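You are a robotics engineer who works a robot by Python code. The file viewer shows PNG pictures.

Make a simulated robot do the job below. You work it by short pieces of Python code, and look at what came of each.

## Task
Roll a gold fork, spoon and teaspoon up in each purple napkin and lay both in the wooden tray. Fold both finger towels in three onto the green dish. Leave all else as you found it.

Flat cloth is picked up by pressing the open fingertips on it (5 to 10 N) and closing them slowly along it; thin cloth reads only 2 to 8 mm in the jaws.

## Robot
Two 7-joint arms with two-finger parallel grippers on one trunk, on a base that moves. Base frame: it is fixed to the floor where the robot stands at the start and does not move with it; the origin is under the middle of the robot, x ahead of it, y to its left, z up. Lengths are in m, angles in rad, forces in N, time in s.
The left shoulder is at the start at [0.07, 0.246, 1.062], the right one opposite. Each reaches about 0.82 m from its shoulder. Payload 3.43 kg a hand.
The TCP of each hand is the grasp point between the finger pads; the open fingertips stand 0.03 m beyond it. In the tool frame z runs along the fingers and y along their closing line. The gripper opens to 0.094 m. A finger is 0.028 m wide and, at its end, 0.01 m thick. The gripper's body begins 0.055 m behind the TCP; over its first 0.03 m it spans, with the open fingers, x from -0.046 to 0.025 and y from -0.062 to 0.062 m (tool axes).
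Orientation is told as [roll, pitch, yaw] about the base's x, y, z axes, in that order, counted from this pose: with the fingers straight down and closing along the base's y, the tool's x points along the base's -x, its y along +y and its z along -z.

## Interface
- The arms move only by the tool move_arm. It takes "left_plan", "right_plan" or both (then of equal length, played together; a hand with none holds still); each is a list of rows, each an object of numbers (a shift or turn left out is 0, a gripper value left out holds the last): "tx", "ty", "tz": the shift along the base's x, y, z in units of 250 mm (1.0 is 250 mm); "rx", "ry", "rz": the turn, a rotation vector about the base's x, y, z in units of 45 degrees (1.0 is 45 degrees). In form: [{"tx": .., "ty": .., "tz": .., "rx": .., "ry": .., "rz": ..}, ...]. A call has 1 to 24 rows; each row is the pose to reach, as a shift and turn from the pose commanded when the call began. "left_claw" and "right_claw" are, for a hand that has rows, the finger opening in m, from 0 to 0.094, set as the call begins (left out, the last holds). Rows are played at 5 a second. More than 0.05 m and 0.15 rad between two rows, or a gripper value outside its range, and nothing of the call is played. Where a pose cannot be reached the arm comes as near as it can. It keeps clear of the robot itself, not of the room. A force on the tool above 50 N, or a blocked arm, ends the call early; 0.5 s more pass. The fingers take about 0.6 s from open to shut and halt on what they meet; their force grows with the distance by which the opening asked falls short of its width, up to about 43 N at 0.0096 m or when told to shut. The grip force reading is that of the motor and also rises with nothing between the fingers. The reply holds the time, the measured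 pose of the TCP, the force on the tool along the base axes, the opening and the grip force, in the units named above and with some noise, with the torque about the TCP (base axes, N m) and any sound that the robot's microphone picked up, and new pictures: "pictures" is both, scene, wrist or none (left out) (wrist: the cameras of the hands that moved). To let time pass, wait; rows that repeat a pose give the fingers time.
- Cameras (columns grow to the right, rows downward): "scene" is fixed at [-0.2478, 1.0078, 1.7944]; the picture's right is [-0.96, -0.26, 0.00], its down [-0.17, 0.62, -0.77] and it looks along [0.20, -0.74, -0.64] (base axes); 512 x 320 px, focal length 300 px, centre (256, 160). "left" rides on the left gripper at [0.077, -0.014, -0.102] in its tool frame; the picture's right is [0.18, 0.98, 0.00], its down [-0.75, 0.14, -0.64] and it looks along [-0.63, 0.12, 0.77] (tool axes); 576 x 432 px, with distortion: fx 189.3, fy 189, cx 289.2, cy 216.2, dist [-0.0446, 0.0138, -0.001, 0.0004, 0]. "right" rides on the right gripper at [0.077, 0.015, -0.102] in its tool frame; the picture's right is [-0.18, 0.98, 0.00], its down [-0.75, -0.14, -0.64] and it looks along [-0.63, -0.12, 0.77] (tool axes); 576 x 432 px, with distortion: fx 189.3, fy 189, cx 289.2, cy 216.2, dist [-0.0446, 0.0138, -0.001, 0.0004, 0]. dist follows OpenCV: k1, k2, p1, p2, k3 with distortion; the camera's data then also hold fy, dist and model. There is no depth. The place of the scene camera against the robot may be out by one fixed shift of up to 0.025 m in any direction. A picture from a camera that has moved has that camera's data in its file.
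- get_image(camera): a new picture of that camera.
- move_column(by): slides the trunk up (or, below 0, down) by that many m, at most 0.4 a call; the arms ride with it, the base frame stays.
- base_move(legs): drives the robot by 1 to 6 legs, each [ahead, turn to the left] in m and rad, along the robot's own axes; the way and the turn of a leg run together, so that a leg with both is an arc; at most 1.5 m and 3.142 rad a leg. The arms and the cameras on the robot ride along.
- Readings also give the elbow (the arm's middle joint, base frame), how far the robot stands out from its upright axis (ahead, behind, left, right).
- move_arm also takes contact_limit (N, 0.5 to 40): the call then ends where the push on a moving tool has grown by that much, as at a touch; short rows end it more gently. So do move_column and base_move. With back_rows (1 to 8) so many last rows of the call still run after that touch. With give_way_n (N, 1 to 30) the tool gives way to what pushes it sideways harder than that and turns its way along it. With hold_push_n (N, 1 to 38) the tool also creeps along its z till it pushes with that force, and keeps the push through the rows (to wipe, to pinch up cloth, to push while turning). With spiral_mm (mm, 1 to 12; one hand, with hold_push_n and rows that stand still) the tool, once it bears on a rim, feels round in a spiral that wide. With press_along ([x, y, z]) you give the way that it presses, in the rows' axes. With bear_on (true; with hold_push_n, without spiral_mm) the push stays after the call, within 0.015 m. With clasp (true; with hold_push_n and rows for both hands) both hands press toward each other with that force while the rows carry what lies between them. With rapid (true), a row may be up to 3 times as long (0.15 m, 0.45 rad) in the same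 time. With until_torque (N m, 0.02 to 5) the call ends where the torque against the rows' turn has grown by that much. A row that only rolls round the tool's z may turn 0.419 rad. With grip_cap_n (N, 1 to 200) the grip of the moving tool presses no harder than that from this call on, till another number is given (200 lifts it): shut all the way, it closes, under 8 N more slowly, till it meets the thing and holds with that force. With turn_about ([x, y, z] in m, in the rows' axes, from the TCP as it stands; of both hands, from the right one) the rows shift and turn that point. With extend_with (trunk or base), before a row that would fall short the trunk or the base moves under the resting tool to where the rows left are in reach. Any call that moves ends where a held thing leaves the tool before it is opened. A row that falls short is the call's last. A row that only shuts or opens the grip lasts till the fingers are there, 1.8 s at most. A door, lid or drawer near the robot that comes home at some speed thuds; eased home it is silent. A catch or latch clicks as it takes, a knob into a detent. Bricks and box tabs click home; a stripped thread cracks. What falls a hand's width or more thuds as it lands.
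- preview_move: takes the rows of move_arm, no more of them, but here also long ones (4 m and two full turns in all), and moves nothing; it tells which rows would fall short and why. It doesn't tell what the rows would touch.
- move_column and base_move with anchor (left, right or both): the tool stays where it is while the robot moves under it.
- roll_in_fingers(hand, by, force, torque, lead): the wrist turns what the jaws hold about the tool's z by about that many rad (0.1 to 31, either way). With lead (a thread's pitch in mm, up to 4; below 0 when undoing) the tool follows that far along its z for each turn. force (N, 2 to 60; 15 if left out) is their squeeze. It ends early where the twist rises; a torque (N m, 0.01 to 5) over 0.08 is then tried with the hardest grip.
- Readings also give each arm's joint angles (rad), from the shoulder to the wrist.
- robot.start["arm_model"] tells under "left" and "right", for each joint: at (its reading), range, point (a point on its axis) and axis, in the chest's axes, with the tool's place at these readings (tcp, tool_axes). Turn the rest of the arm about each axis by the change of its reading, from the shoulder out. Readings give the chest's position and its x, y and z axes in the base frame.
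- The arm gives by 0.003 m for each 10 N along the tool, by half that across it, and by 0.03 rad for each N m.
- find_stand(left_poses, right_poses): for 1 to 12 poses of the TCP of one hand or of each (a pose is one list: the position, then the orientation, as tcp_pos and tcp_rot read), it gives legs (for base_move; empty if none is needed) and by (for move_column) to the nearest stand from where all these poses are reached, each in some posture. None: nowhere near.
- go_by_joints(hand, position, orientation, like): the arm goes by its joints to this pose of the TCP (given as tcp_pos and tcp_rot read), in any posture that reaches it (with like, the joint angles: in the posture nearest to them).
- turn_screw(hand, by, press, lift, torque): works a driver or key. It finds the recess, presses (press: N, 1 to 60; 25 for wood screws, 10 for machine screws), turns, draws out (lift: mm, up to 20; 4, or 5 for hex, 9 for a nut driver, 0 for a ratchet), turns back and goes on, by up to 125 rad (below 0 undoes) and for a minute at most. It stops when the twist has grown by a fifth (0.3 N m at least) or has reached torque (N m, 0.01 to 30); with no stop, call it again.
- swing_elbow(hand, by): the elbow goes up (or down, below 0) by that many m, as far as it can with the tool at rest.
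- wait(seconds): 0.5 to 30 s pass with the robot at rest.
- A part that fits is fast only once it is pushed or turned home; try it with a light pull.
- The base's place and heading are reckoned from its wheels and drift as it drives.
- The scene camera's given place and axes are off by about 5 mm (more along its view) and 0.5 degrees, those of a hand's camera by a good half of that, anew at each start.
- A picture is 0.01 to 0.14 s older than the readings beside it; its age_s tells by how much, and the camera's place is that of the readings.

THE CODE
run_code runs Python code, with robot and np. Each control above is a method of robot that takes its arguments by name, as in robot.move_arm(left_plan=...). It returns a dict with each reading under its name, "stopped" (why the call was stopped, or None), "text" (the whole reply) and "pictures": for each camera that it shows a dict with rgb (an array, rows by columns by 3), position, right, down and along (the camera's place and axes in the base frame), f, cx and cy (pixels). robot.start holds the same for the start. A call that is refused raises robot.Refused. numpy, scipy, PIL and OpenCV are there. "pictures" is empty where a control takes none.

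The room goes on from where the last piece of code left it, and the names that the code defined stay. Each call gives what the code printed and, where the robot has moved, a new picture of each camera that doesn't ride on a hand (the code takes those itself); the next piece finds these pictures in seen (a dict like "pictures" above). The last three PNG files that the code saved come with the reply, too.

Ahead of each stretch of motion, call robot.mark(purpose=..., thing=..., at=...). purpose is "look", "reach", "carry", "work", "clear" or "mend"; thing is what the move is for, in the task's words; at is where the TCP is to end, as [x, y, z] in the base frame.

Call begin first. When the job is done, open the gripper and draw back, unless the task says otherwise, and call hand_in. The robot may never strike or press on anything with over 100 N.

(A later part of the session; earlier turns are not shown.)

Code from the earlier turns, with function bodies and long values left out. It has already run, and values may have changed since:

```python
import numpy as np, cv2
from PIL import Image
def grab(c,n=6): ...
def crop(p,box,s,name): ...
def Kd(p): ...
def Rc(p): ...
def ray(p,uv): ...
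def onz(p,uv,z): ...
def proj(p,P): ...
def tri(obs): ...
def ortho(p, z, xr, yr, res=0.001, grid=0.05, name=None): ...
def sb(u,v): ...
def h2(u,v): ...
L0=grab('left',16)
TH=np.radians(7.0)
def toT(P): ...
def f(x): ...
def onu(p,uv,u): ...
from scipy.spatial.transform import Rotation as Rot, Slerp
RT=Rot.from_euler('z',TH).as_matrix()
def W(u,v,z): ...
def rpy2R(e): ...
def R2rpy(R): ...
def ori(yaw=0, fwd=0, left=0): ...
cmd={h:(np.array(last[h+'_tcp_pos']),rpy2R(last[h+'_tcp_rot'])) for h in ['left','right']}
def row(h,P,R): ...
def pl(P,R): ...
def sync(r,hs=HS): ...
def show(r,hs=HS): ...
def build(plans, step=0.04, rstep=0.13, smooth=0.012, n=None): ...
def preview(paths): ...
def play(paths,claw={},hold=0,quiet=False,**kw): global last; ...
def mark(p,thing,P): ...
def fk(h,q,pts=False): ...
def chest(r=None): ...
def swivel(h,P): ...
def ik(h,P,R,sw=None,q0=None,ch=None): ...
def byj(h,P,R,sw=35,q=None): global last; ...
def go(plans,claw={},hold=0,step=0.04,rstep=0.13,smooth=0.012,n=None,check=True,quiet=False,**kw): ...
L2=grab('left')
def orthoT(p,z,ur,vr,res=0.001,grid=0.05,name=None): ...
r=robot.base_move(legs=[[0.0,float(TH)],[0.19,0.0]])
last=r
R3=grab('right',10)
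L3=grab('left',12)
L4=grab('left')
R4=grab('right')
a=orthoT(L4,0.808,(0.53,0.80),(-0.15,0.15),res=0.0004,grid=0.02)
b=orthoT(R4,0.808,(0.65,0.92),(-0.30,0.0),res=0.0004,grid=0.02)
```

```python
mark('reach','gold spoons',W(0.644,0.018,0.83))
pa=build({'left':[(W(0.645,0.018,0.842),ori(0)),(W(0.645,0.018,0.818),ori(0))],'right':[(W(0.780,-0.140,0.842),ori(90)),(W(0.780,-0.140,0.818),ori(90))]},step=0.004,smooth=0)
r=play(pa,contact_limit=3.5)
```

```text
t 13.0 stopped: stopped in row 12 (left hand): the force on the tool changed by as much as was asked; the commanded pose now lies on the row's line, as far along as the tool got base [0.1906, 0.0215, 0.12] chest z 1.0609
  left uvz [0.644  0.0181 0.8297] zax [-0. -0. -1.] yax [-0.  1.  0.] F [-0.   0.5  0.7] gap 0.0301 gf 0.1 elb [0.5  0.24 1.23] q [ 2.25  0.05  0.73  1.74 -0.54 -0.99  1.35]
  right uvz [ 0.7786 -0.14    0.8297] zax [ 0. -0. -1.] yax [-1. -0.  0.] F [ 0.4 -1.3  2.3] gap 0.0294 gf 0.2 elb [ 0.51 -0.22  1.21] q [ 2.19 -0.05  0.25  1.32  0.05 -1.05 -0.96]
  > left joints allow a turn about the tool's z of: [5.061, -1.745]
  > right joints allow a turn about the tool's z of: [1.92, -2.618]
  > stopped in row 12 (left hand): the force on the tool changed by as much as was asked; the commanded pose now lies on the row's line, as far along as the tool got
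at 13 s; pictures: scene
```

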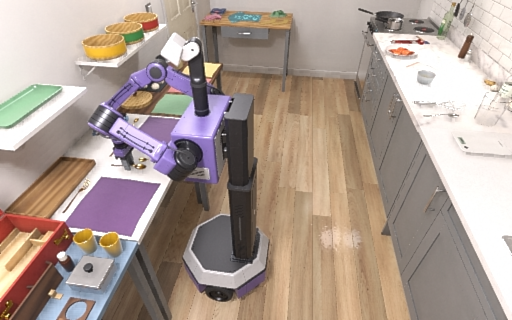

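```python
ZT=0.830
def here(h,du=0,dv=0,dz=0): return (cmd[h][0]+W(du,dv,dz),cmd[h][1])
r=play({'left':[(W(0.645,0.018,0.8325),ori(0))],'right':[(W(0.7795,-0.140,0.8325),ori(90))]},claw={'left':0.0,'right':0.0},hold=4,grip_cap_n=20)
mark('carry','gold spoons',W(0.642,0.242,0.836))
go({'left':[(W(0.645,0.025,0.87),ori(0)),(W(0.642,0.242,0.86),ori(90))],'right':[(W(0.775,-0.145,0.87),ori(90)),(W(0.642,-0.300,0.86),ori(90))]})
def two(name='b.png'):
    global Lx,Rx
    Lx=grab('left');Rx=grab('right');Image.fromarray(np.hstack([Lx['rgb'],Rx['rgb']])).resize((1536,576),Image.BICUBIC).save(name)
two()
a=orthoT(Lx,0.80,(0.42,0.85),(0.05,0.45),res=0.0006,grid=0.02)
b=orthoT(Rx,0.80,(0.42,0.85),(-0.48,-0.08),res=0.0006,grid=0.02)
Image.fromarray(np.hstack([a,b])).save('a.png')
```

```text
t 14.4 stopped: None base [0.1906, 0.0215, 0.12] chest z 1.0611
  left uvz [0.6452 0.0181 0.8327] zax [ 0.  0. -1.] yax [-0.  1.  0.] F [-0.4  0.1  0.4] gap 0.0066 gf 15.9 elb [0.5  0.24 1.23] q [ 2.26  0.05  0.73  1.74 -0.54 -0.99  1.34]
  right uvz [ 0.7801 -0.14    0.8323] zax [-0. -0. -1.] yax [-1.  0.  0.] F [-0.7 -1.2  0.2] gap 0.0066 gf 19.7 elb [ 0.51 -0.23  1.21] q [ 2.2  -0.05  0.25  1.32  0.06 -1.06 -0.95]
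  > left joints allow a turn about the tool's z of: [5.061, -1.745]
  > right joints allow a turn about the tool's z of: [1.92, -2.618]
t 17.8 stopped: None base [0.1906, 0.0215, 0.12] chest z 1.0616
  left uvz [0.6415 0.2416 0.8597] zax [ 0.  0. -1.] yax [-1.  0.  0.] F [ 0.1 -0.1 -0.4] gap 0.0059 gf 37.8 elb [0.42 0.31 1.3 ] q [ 2.64  0.22  0.13  2.04 -0.22 -0.78  2.12]
  right uvz [ 0.6423 -0.3     0.86  ] zax [ 0.  0. -1.] yax [-1.  0.  0.] F [ 0.4 -0.8 -0.5] gap 0.0066 gf 18.6 elb [ 0.41 -0.33  1.3 ] q [ 2.67  0.28 -0.02  2.02 -0.19 -0.78 -1.2 ]
  > left joints allow a turn about the tool's z of: [5.934, -1.571]
  > right joints allow a turn about the tool's z of: [2.793, -2.618]
at 18 s; pictures: scene, b.png, a.png
```

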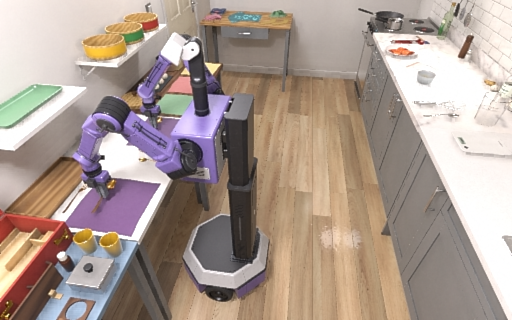

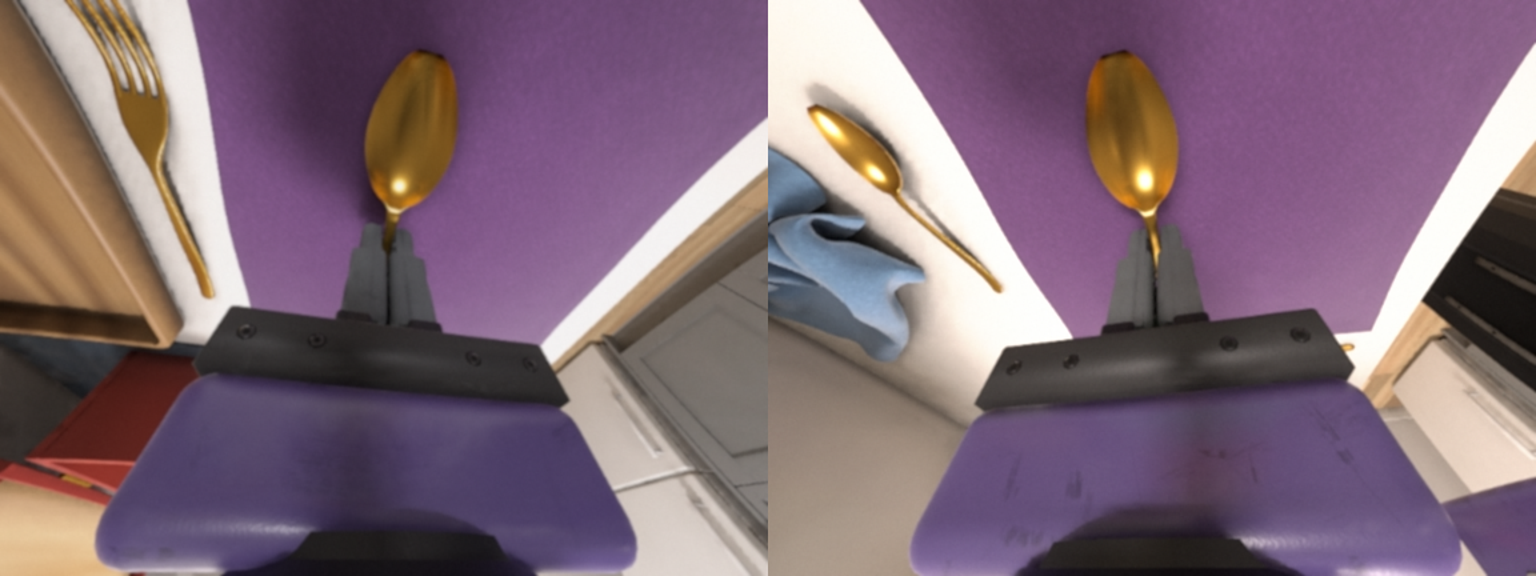

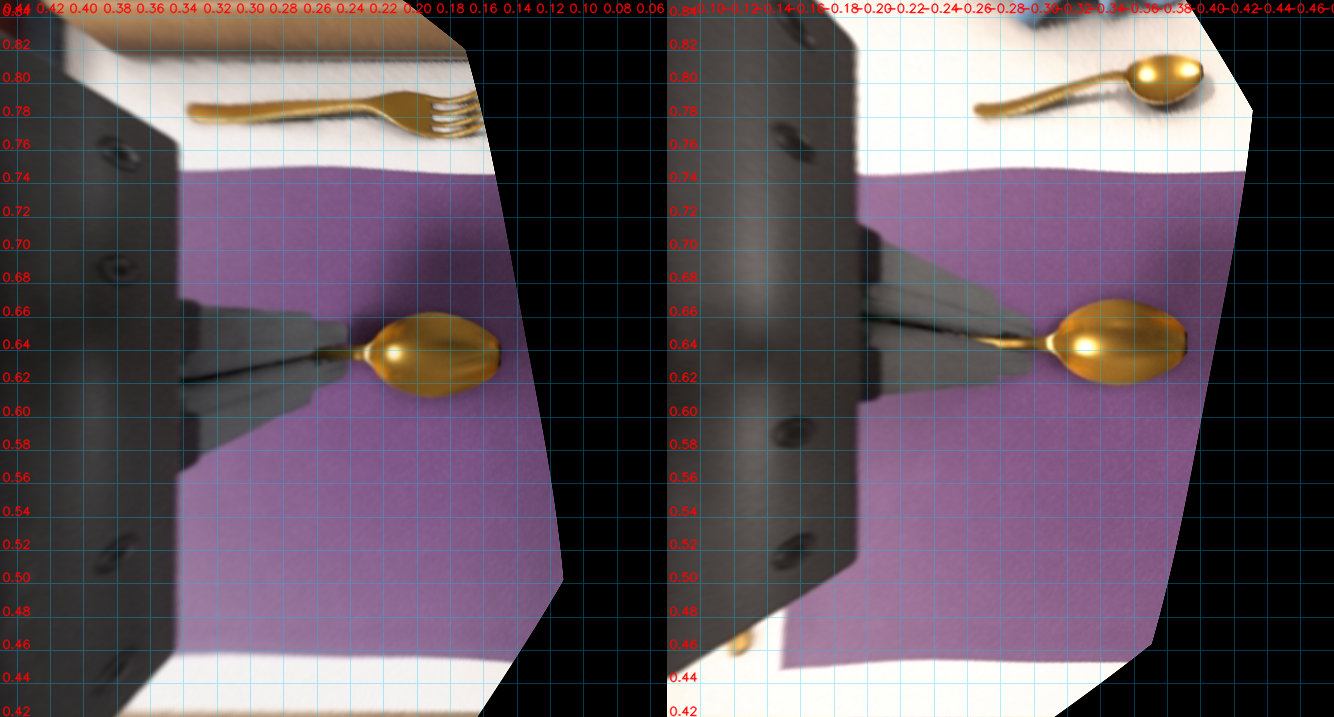

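```python
UC=0.642;VL=0.254;VR=-0.288
mark('carry','gold spoons',W(UC,VL,0.835))
go({'left':[(W(UC,VL,0.846),ori(90)),(W(UC,VL,0.835),ori(90))],'right':[(W(UC,VR,0.846),ori(90)),(W(UC,VR,0.835),ori(90))]},step=0.01,smooth=0.003,quiet=True,grip_cap_n=200)
show(last)
play({'left':[cmd['left']],'right':[cmd['right']]},claw={'left':0.026,'right':0.026},hold=1,quiet=True)
mark('reach','gold forks',W(0.779,0.24,0.835))
go({'left':[(W(UC,VL,0.868),ori(90)),(W(0.778,0.243,0.865),ori(90))],'right':[(W(UC,VR,0.868),ori(90)),(W(0.555,-0.115,0.865),ori(3))]})
two()
a=orthoT(Lx,0.808,(0.60,0.87),(0.10,0.40),res=0.0004,grid=0.02)
b=orthoT(Rx,0.808,(0.43,0.70),(-0.32,-0.02),res=0.0004,grid=0.02)
Image.fromarray(np.hstack([a[:670],b[:670]])).save('a.png')
```

```text
t 18.9 stopped: None base [0.1906, 0.0215, 0.12] chest z 1.0609
  left uvz [0.6421 0.2541 0.8352] zax [ 0.  0. -1.] yax [-1.  0.  0.] F [ 0.3 -0.1 -0.5] gap 0.0059 gf 38.3 elb [0.44 0.31 1.28] q [ 2.58  0.24  0.1   2.03 -0.28 -0.71  2.1 ]
  right uvz [ 0.6426 -0.2878  0.8345] zax [-0.  0. -1.] yax [-1.  0.  0.] F [ 0.5 -1.3  0.8] gap 0.0066 gf 19.1 elb [ 0.43 -0.32  1.28] q [ 2.6   0.25  0.    2.02 -0.21 -0.7  -1.19]
  > left joints allow a turn about the tool's z of: [5.934, -1.571]
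  > right joints allow a turn about the tool's z of: [2.793, -2.618]
t 22.9 stopped: None base [0.1906, 0.0215, 0.12] chest z 1.0615
  left uvz [0.7773 0.2432 0.8646] zax [ 0.  0. -1.] yax [-1.  0.  0.] F [ 0.1 -0.1 -0.6] gap 0.0262 gf 0.0 elb [0.49 0.3  1.23] q [ 2.29  0.2   0.23  1.4  -0.08 -1.11  2.1 ]
  right uvz [ 0.5547 -0.1153  0.865 ] zax [ 0.  0. -1.] yax [-0.05  1.    0.  ] F [ 0.5 -0.6 -0.2] gap 0.0266 gf 0.1 elb [ 0.36 -0.17  1.32] q [ 2.88 -0.23  0.38  2.27  0.37 -0.64  0.36]
  > left joints allow a turn about the tool's z of: [5.76, -1.396]
  > right joints allow a turn about the tool's z of: [0.349, -4.887]
at 23 s; pictures: scene, b.png, a.png
```

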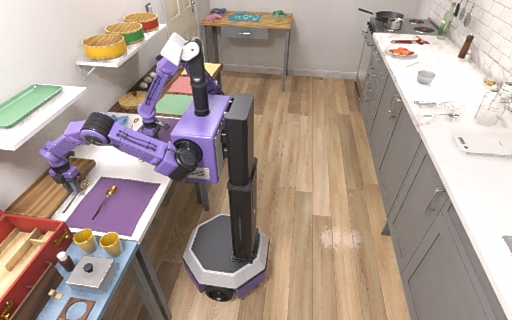

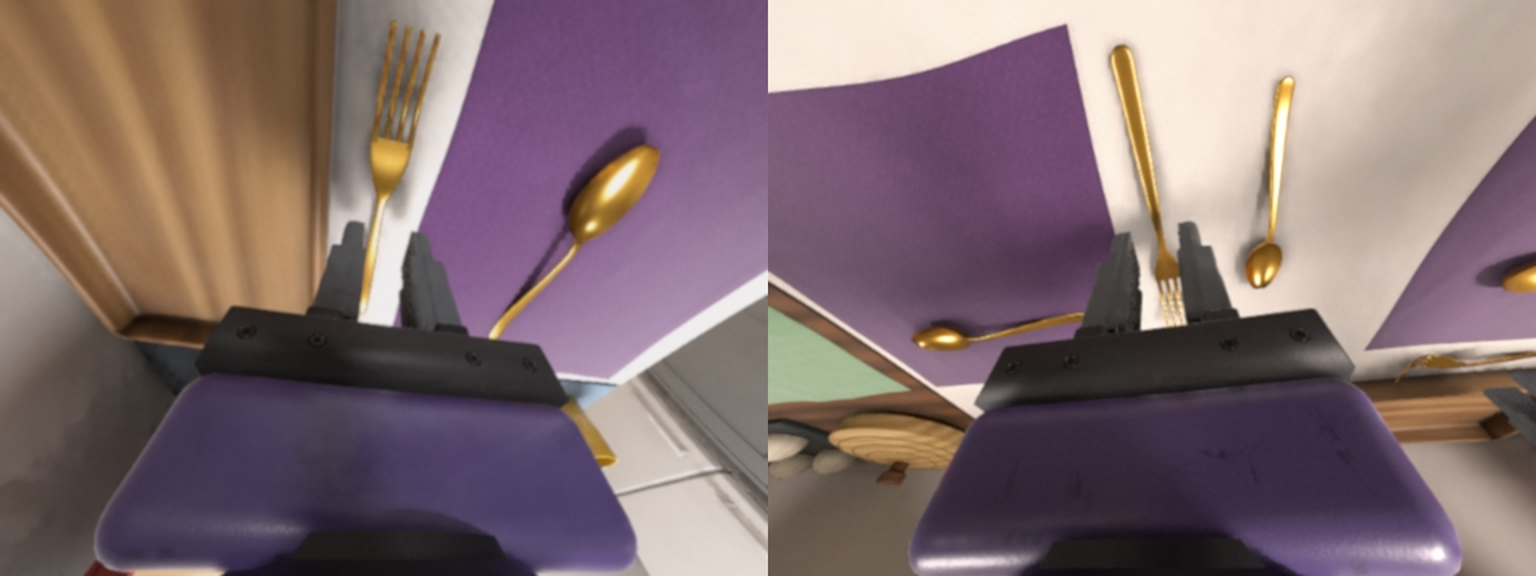

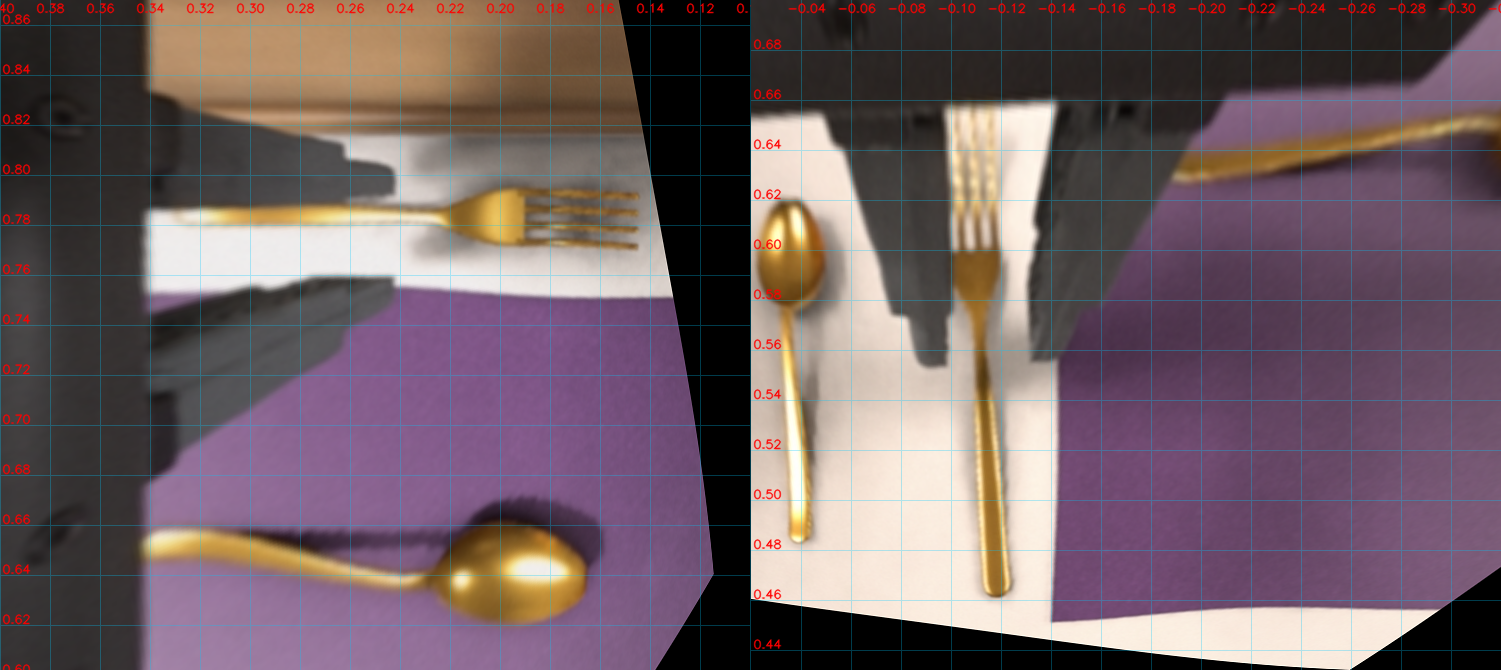

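```python
mark('reach','gold forks',W(0.783,0.24,0.834))
go({'left':[(W(0.783,0.240,0.85),ori(90)),(W(0.783,0.240,0.8335),ori(90))],'right':[(W(0.552,-0.1125,0.85),ori(3.8)),(W(0.552,-0.1125,0.8335),ori(3.8))]},step=0.012,smooth=0.003,hold=1,quiet=True)
play({'left':[cmd['left']],'right':[cmd['right']]},claw={'left':0.0,'right':0.0},hold=2)
mark('carry','gold forks',W(UC+0.006,VL-0.002,0.85))
go({'left':[(W(0.778,0.240,0.875),ori(90)),(W(UC+0.006,VL-0.002,0.868),ori(85))],'right':[(W(0.555,-0.115,0.878),ori(3.8)),(W(UC+0.006,VR-0.002,0.868),ori(-95))]})
two()
a=orthoT(Lx,0.812,(0.52,0.79),(0.10,0.40),res=0.0004,grid=0.02)
b=orthoT(Rx,0.812,(0.52,0.79),(-0.45,-0.15),res=0.0004,grid=0.02)
Image.fromarray(np.hstack([a[:670],b[:670]])).save('a.png')
```

```text
t 25.2 stopped: None base [0.1906, 0.0215, 0.12] chest z 1.0618
  left uvz [0.7828 0.2401 0.8333] zax [ 0.  0. -1.] yax [-1.  0.  0.] F [ 0.   0.4 -0.1] gap 0.0063 gf 42.8 elb [0.51 0.29 1.21] q [ 2.21  0.18  0.23  1.36 -0.09 -1.06  2.08]
  right uvz [ 0.552  -0.113   0.8336] zax [ 0.  0. -1.] yax [-0.07  1.    0.  ] F [ 0.4 -1.2  1.2] gap 0.0063 gf 42.7 elb [ 0.39 -0.17  1.31] q [ 2.76 -0.22  0.38  2.26  0.24 -0.51  0.4 ]
  > left joints allow a turn about the tool's z of: [5.76, -1.396]
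  > right joints allow a turn about the tool's z of: [0.524, -4.712]
t 28.8 stopped: None base [0.1906, 0.0215, 0.12] chest z 1.0615
  left uvz [0.648  0.2521 0.8679] zax [ 0.  0. -1.] yax [-1.    0.09 -0.  ] F [ 0.1  0.1 -0.3] gap 0.0063 gf 43.3 elb [0.42 0.32 1.29] q [ 2.65  0.28  0.13  2.01 -0.27 -0.83  2.07]
  right uvz [ 0.6482 -0.2903  0.8678] zax [ 0.  0. -1.] yax [ 1.   -0.09  0.  ] F [-0.3 -0.8  0. ] gap 0.0063 gf 43.2 elb [ 0.43 -0.2   1.3 ] q [ 2.62 -0.19 -0.23  2.    0.66 -0.82  1.42]
  > left joints allow a turn about the tool's z of: [5.934, -1.571]
  > right joints allow a turn about the tool's z of: [0.524, -5.934]
at 29 s; pictures: scene, b.png, a.png
```

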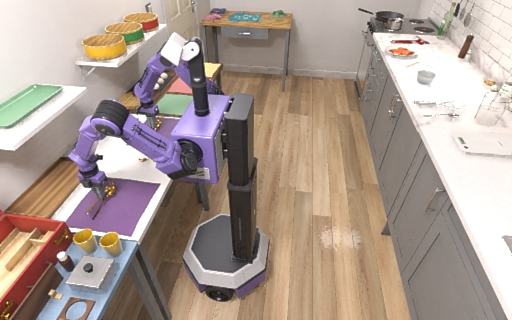

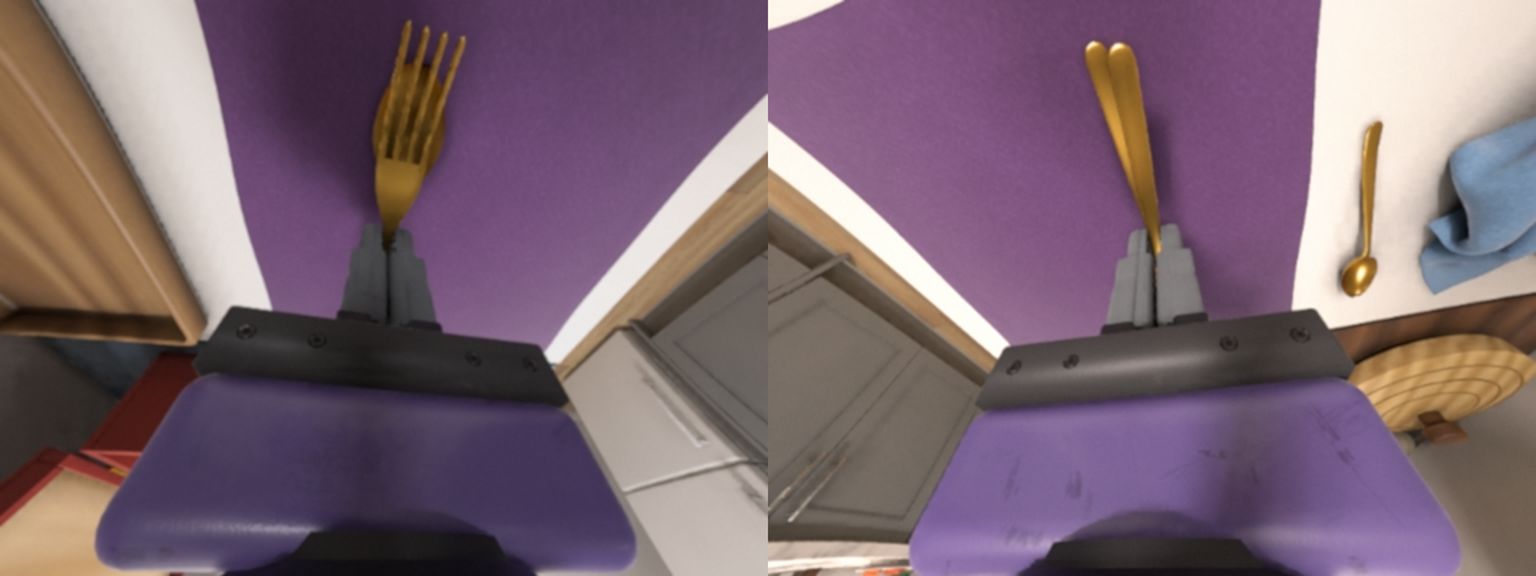

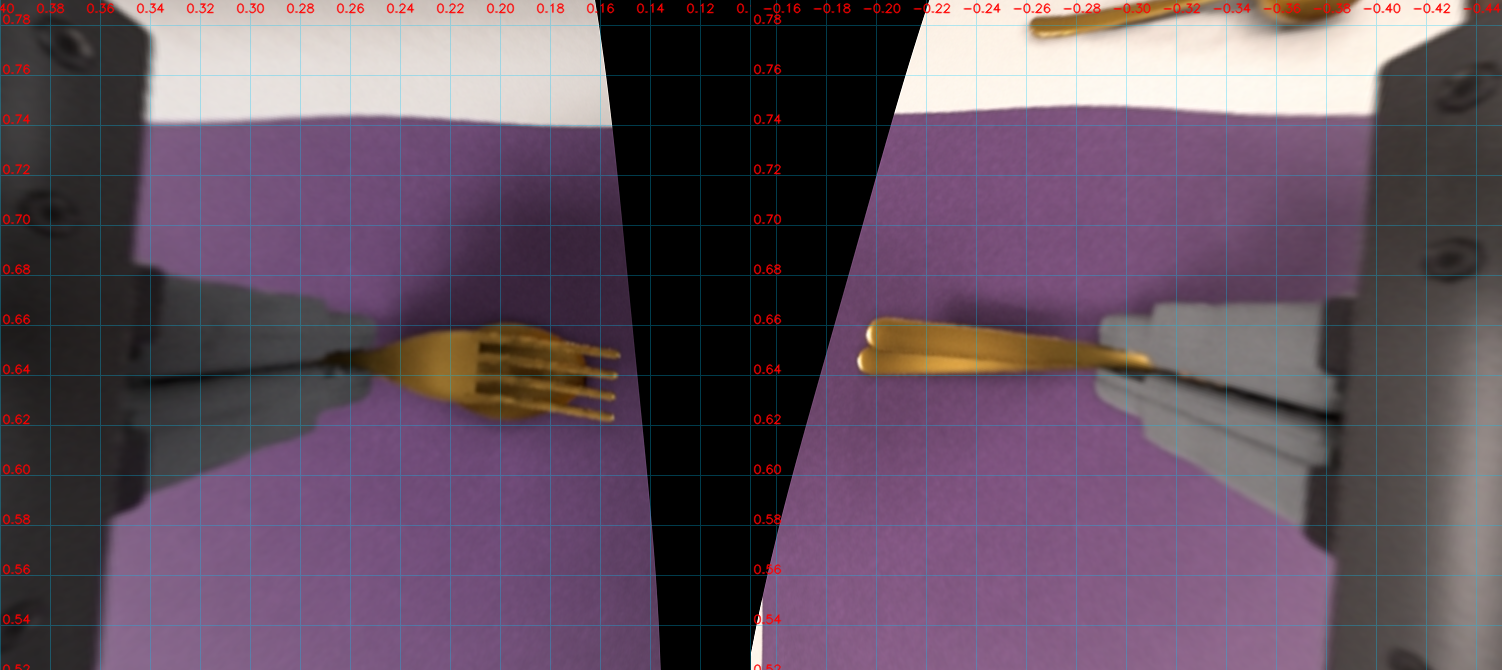

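```python
mark('carry','gold forks',W(UC+0.006,VL-0.002,0.85))
go({'left':[(W(UC+0.0065,VL-0.002,0.8495),ori(85))],'right':[(W(UC+0.007,VR-0.002,0.8495),ori(-95))]},step=0.007,hold=1)
play({'left':[cmd['left']],'right':[cmd['right']]},claw={'left':0.022,'right':0.022},hold=1,quiet=True)
mark('reach','gold teaspoons',W(0.555,-0.036,0.834))
go({'left':[here('left',dz=0.024),(W(0.555,-0.036,0.865),ori(1))],'right':[here('right',dz=0.024),(W(0.793,-0.334,0.865),ori(-82.5))]})
two()
a=orthoT(Lx,0.808,(0.45,0.72),(-0.15,0.15),res=0.0004,grid=0.02)
b=orthoT(Rx,0.808,(0.60,0.87),(-0.45,-0.15),res=0.0004,grid=0.02)
Image.fromarray(np.hstack([a[:670],b[:670]])).save('a.png')
crop(grab('scene'),(40,110,200,250),8,'c.png')
```

```text
t 30.1 stopped: None base [0.1906, 0.0215, 0.12] chest z 1.0615
  left uvz [0.6481 0.252  0.8494] zax [ 0.  0. -1.] yax [-1.    0.09 -0.  ] F [-0.2  0.3 -0.4] gap 0.0063 gf 43.0 elb [0.43 0.32 1.29] q [ 2.6   0.27  0.13  2.   -0.3  -0.77  2.06]
  right uvz [ 0.6489 -0.2901  0.8496] zax [ 0.  0. -1.] yax [ 1.   -0.09  0.  ] F [ 0.8 -2.   0.6] gap 0.0063 gf 42.4 elb [ 0.44 -0.2   1.29] q [ 2.57 -0.18 -0.23  2.    0.65 -0.77  1.4 ]
  > left joints allow a turn about the tool's z of: [5.934, -1.745]
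  > right joints allow a turn about the tool's z of: [0.524, -5.934]
t 33.8 stopped: None base [0.1906, 0.0215, 0.12] chest z 1.0616
  left uvz [ 0.5542 -0.0357  0.8649] zax [ 0.01  0.   -1.  ] yax [-0.02  1.    0.  ] F [ 0.1  0.6 -0.4] gap 0.022 gf 0.1 elb [0.46 0.21 1.27] q [ 2.43 -0.06  0.88  1.93 -0.47 -0.95  1.57]
  right uvz [ 0.7931 -0.334   0.8651] zax [-0. -0. -1.] yax [ 0.99  0.12 -0.  ] F [ 0.2 -1.   0.8] gap 0.0224 gf 0.1 elb [ 0.51 -0.25  1.21] q [ 2.22 -0.02 -0.28  1.26  0.6  -1.18  1.45]
  > left joints allow a turn about the tool's z of: [5.76, -1.222]
  > right joints allow a turn about the tool's z of: [1.745, -5.236]
at 34 s; pictures: scene, b.png, a.png, c.png
```

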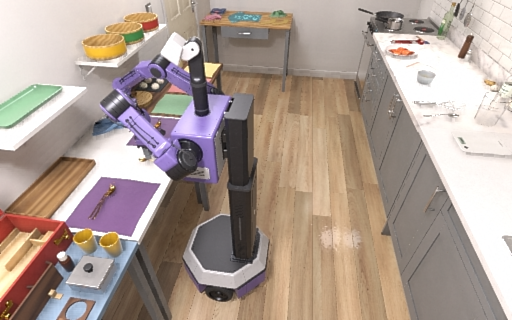

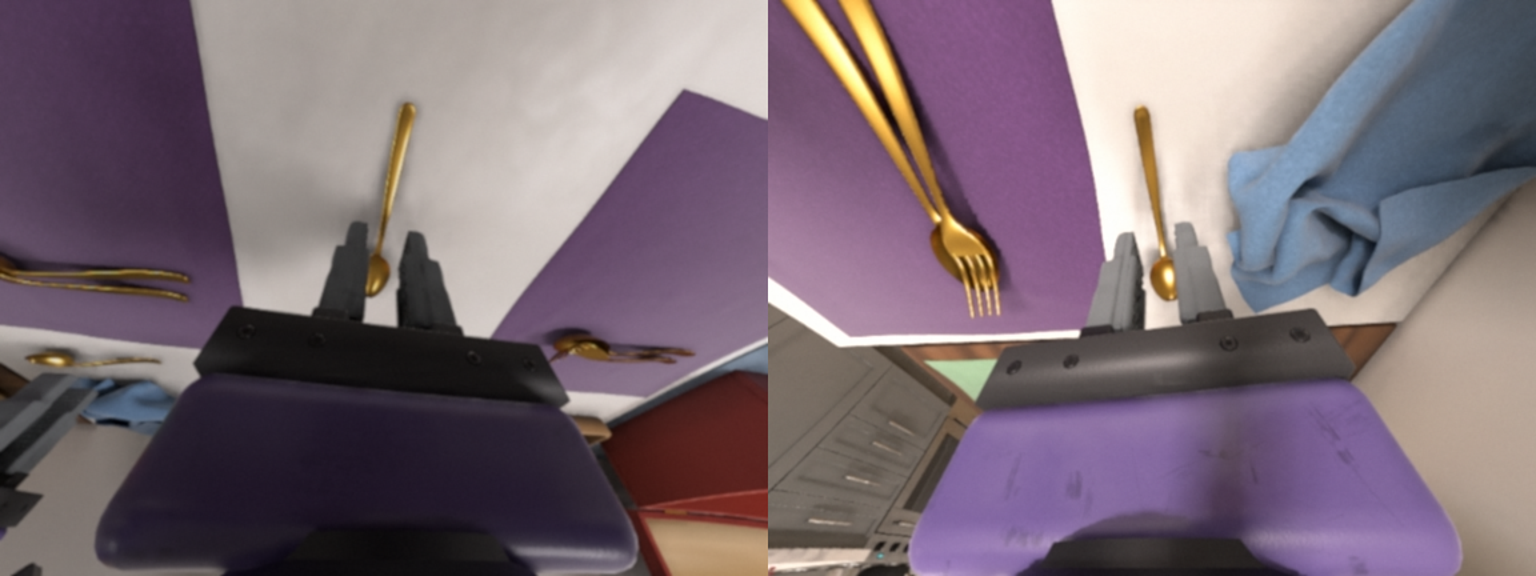

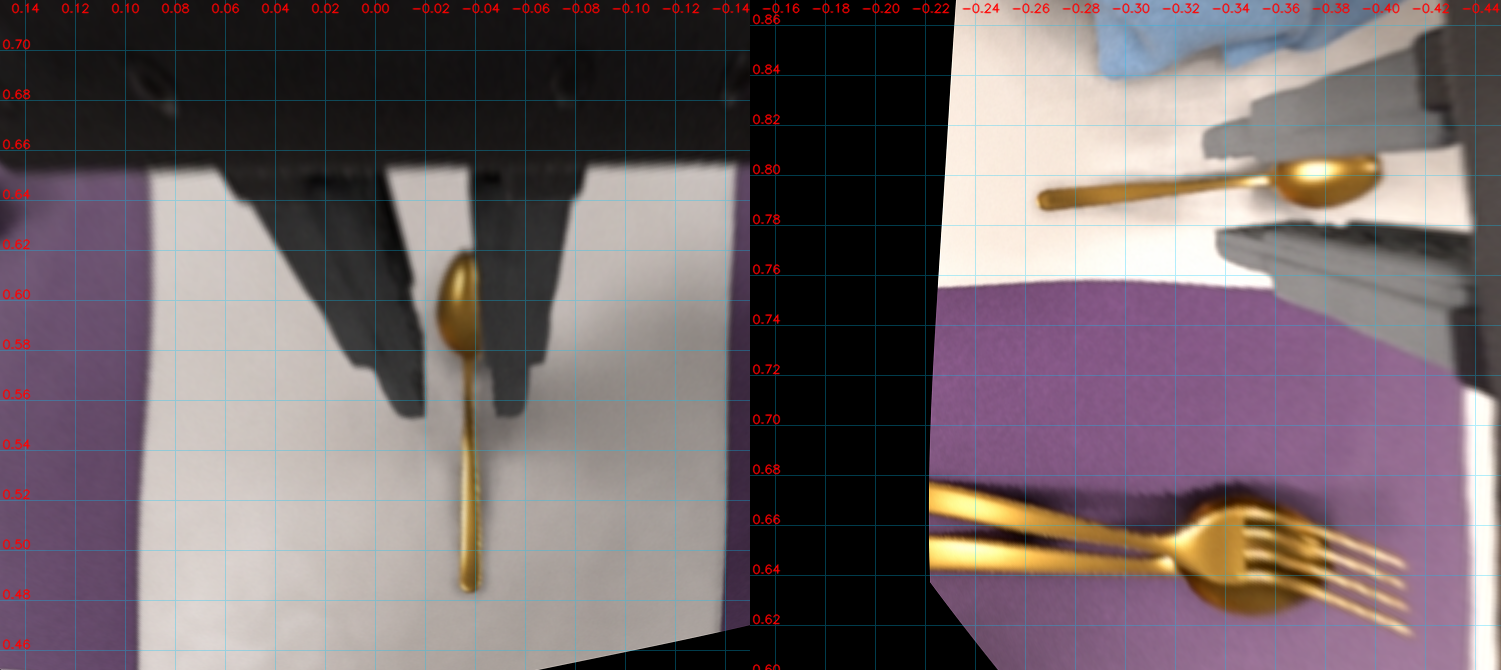

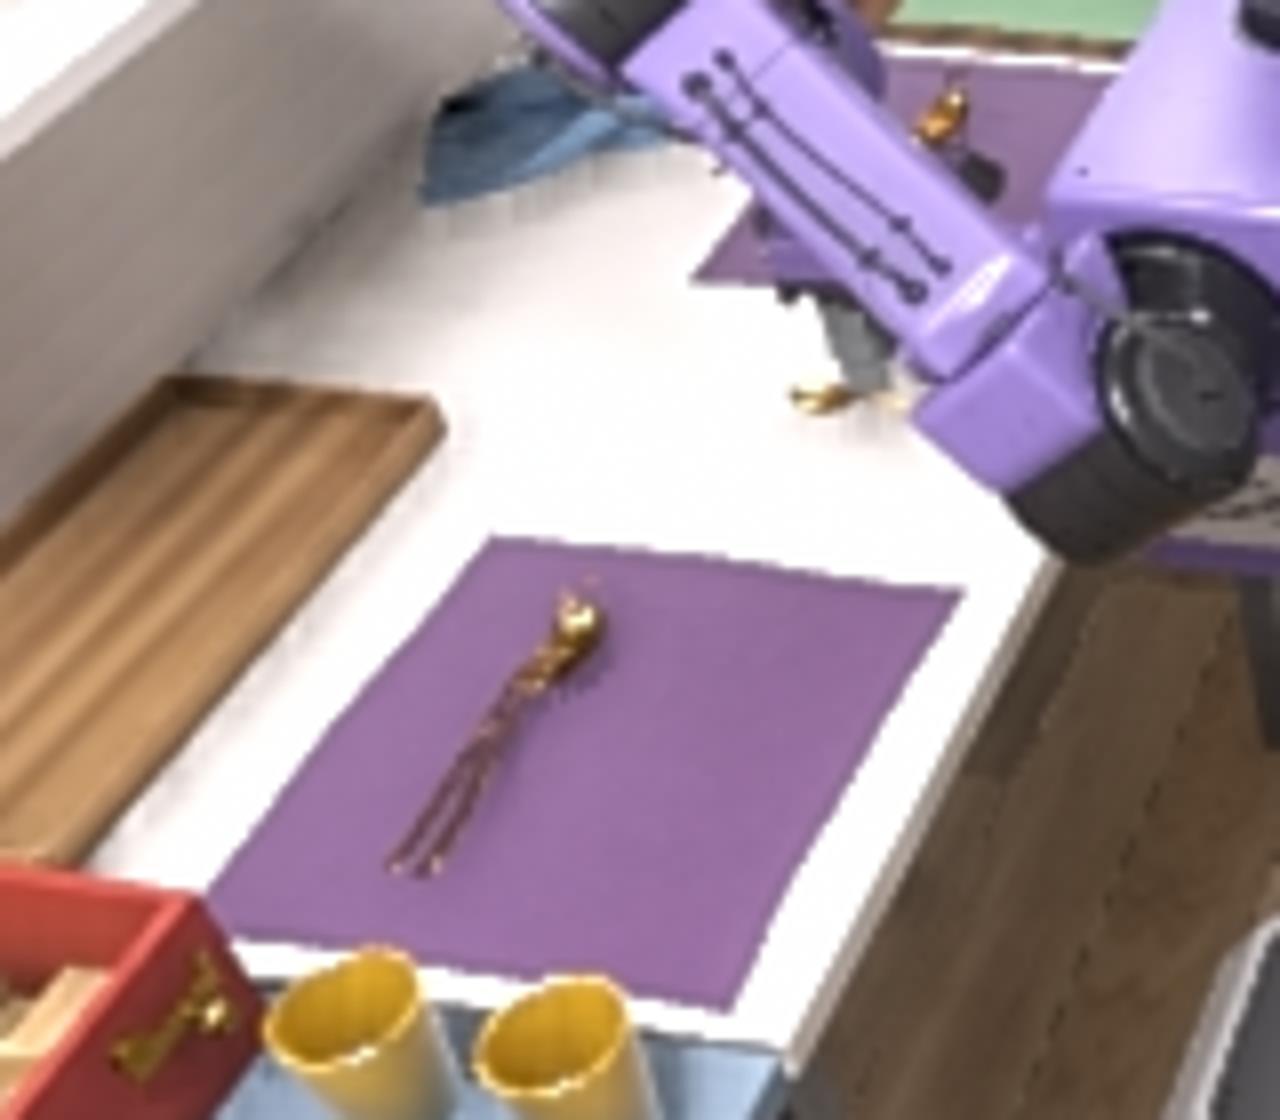

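```python
mark('reach','gold teaspoons',W(0.555,-0.037,0.833))
go({'left':[(W(0.555,-0.0372,0.85),ori(0.5)),(W(0.555,-0.0372,0.8325),ori(0.5))],'right':[(W(0.796,-0.337,0.85),ori(-85)),(W(0.796,-0.337,0.8325),ori(-85))]},step=0.012,smooth=0.003,hold=1,quiet=True)
play({'left':[cmd['left']],'right':[cmd['right']]},claw={'left':0.0,'right':0.0},hold=2)
mark('carry','gold teaspoons',W(UC-0.019,VL+0.035,0.835))
go({'left':[(W(0.555,-0.03,0.875),ori(0.5)),(W(0.60,0.2,0.882),ori(-65)),(W(UC-0.019,VL+0.035,0.868),ori(-88))],'right':[(W(0.79,-0.335,0.88),ori(-85)),(W(0.655,-0.27,0.885),ori(-87)),(W(UC-0.019,VR+0.035,0.868),ori(-88))]})
two()
a=orthoT(Lx,0.808,(0.52,0.79),(0.10,0.40),res=0.0004,grid=0.02)
b=orthoT(Rx,0.808,(0.52,0.79),(-0.45,-0.15),res=0.0004,grid=0.02)
Image.fromarray(np.hstack([a[:670],b[:670]])).save('a.png')
```

```text
t 36.0 stopped: None base [0.1906, 0.0215, 0.12] chest z 1.0616
  left uvz [ 0.5546 -0.0372  0.8323] zax [-0. -0. -1.] yax [-0.01  1.    0.  ] F [-0.2  0.1  0.3] gap 0.0049 gf 42.7 elb [0.48 0.2  1.25] q [ 2.37 -0.1   0.84  1.91 -0.53 -0.88  1.57]
  right uvz [ 0.7957 -0.3368  0.8323] zax [-0. -0. -1.] yax [ 1.    0.09 -0.  ] F [ 0.4 -0.8  1.4] gap 0.0049 gf 42.8 elb [ 0.52 -0.25  1.19] q [ 2.14 -0.01 -0.28  1.23  0.6  -1.12  1.46]
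  > left joints allow a turn about the tool's z of: [5.585, -0.873]
  > right joints allow a turn about the tool's z of: [1.745, -5.236]
t 39.4 stopped: None base [0.1906, 0.0215, 0.12] chest z 1.0617
  left uvz [0.6226 0.2899 0.8679] zax [-0.   -0.01 -1.  ] yax [ 1.    0.03 -0.  ] F [ 0.5 -0.1 -0.6] gap 0.0049 gf 42.5 elb [0.38 0.5  1.15] q [ 2.39  1.12  0.64  2.1  -0.91 -1.51 -0.31]
  right uvz [ 0.6231 -0.2536  0.868 ] zax [ 0. -0. -1.] yax [1.   0.03 0.  ] F [-0.1 -1.5  0.5] gap 0.0049 gf 43.7 elb [ 0.41 -0.19  1.31] q [ 2.71 -0.21 -0.11  2.11  0.58 -0.76  1.4 ]
  > left joints allow a turn about the tool's z of: [2.793, -4.887]
  > right joints allow a turn about the tool's z of: [0.524, -5.934]
at 39 s; pictures: scene, b.png, a.png
```

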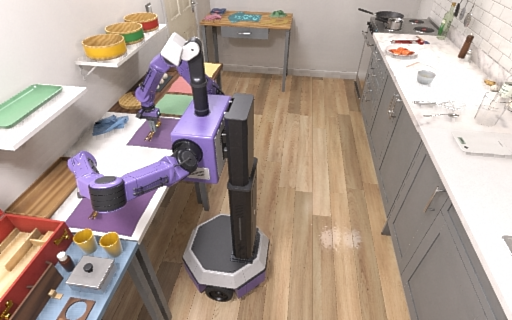

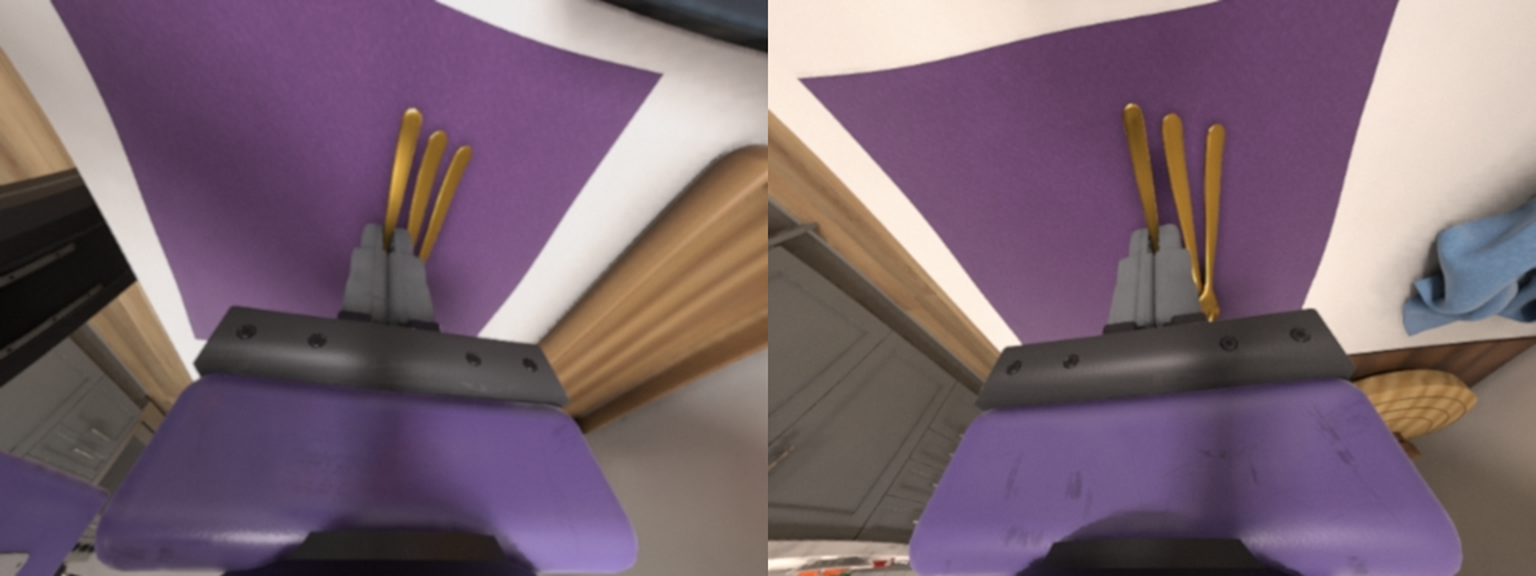

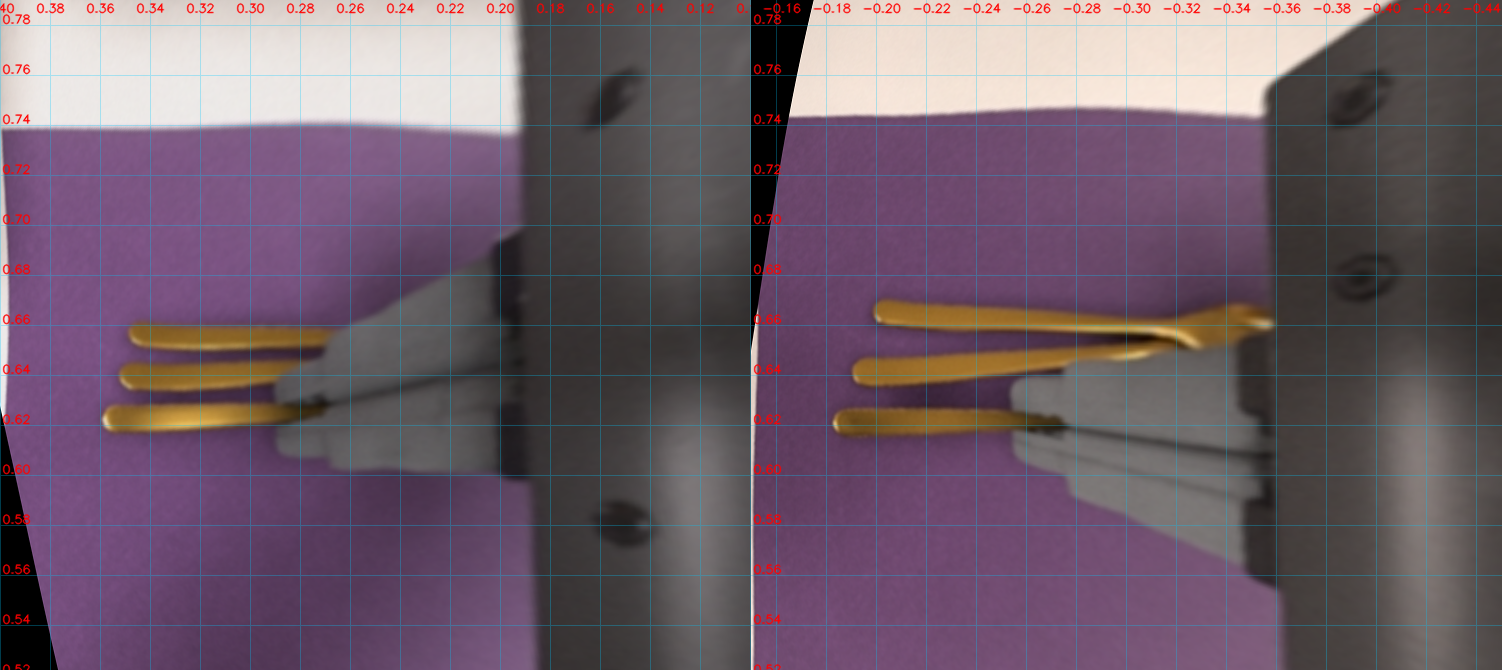

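```python
mark('carry','gold teaspoons',W(0.621,VL+0.035,0.835))
go({'left':[(W(0.621,VL+0.035,0.85),ori(-88)),(W(0.621,VL+0.035,0.835),ori(-88))],'right':[(W(0.6255,VR+0.035,0.85),ori(-88)),(W(0.6255,VR+0.035,0.835),ori(-88))]},step=0.01,smooth=0.003,hold=1)
play({'left':[here('left',du=-0.001)],'right':[here('right',du=-0.001)]},claw={'left':0.013,'right':0.013},hold=1,quiet=True)
mark('clear','gold teaspoons',W(0.62,0.25,0.90))
go({'left':[here('left',dz=0.03),(W(0.62,0.22,0.905),ori(-88))],'right':[here('right',dz=0.03),(W(0.64,-0.27,0.905),ori(-88))]},quiet=True)
two()
a=orthoT(Lx,0.808,(0.42,0.79),(0.08,0.42),res=0.0005,grid=0.02)
b=orthoT(Rx,0.808,(0.42,0.79),(-0.47,-0.13),res=0.0005,grid=0.02)
Image.fromarray(np.hstack([a[:730],b[:730]])).save('a.png')
def chT(bu,bv,hd,z=1.0615):
    return W(bu,bv,z),RT@Rot.from_euler('z',hd,degrees=True).as_matrix()
def reach(h,pose,ch,sws=(0,25,50,75)):
    out=[]
    for sw in sws:
        q,e,pp,s=ik(h,*pose,sw=sw,q0=[2.4,0.3,0.4,1.7,-0.3,-1.0,0.3],ch=ch)
        out.append('ok' if e<0.002 and abs(s-sw)<5 else '--')
    c,C=ch;sh=c+C@np.array([0.07,0.246 if h=='left' else -0.246,0]);w=pose[0]-0.19*pose[1][:,2]
    return ' '.join(out)+' d=%.3f'%np.linalg.norm(w-sh)
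for hd in [-12,-20]:
    ch=chT(0.192,0,hd);print('hd',hd)
    for u,z,t in [(0.73,0.83,0),(0.62,0.86,30),(0.475,0.83,0),(0.72,0.85,-10)]:
        print(u,'L',reach('left',(W(u,-0.2,z),ori(-90,t)),ch),'R',reach('right',(W(u,-0.39,z),ori(-90,t)),ch))
    print('roll L',reach('left',(W(0.64,-0.29,0.835),ori(-90)),ch),'tray',reach('left',(W(0.94,0.21,0.845),ori(-90)),ch))
```

```text
t 40.7 stopped: None base [0.1906, 0.0215, 0.12] chest z 1.0613
  left uvz [0.621  0.2898 0.8352] zax [-0.   -0.01 -1.  ] yax [ 1.    0.03 -0.  ] F [-0.7  0.7 -0.9] gap 0.0049 gf 42.6 elb [0.38 0.5  1.14] q [ 2.31  1.11  0.64  2.1  -1.01 -1.43 -0.32]
  right uvz [ 0.6259 -0.2524  0.835 ] zax [ 0. -0. -1.] yax [1.   0.03 0.  ] F [-0.1 -1.1  0.8] gap 0.0049 gf 42.7 elb [ 0.43 -0.19  1.29] q [ 2.61 -0.19 -0.1   2.09  0.58 -0.66  1.36]
  > left joints allow a turn about the tool's z of: [2.793, -4.887]
  > right joints allow a turn about the tool's z of: [0.524, -5.934]
hd -12
0.73 L -- ok ok ok d=0.599 R ok ok ok ok d=0.539
0.62 L -- ok ok ok d=0.478 R ok ok ok ok d=0.345
0.475 L -- ok ok ok d=0.458 R ok ok ok ok d=0.301
0.72 L -- ok ok ok d=0.614 R ok ok ok ok d=0.561
roll L -- -- -- -- d=0.613 tray ok ok ok ok d=0.629
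hd -20
0.73 L ok ok ok ok d=0.564 R ok ok ok ok d=0.574
0.62 L -- ok ok ok d=0.448 R ok ok ok ok d=0.378
0.475 L -- ok ok ok d=0.430 R ok ok ok ok d=0.333
0.72 L ok ok ok ok d=0.579 R ok ok ok ok d=0.595
roll L -- ok ok ok d=0.581 tray ok ok ok ok d=0.599
at 43 s; pictures: scene, b.png, a.png
```

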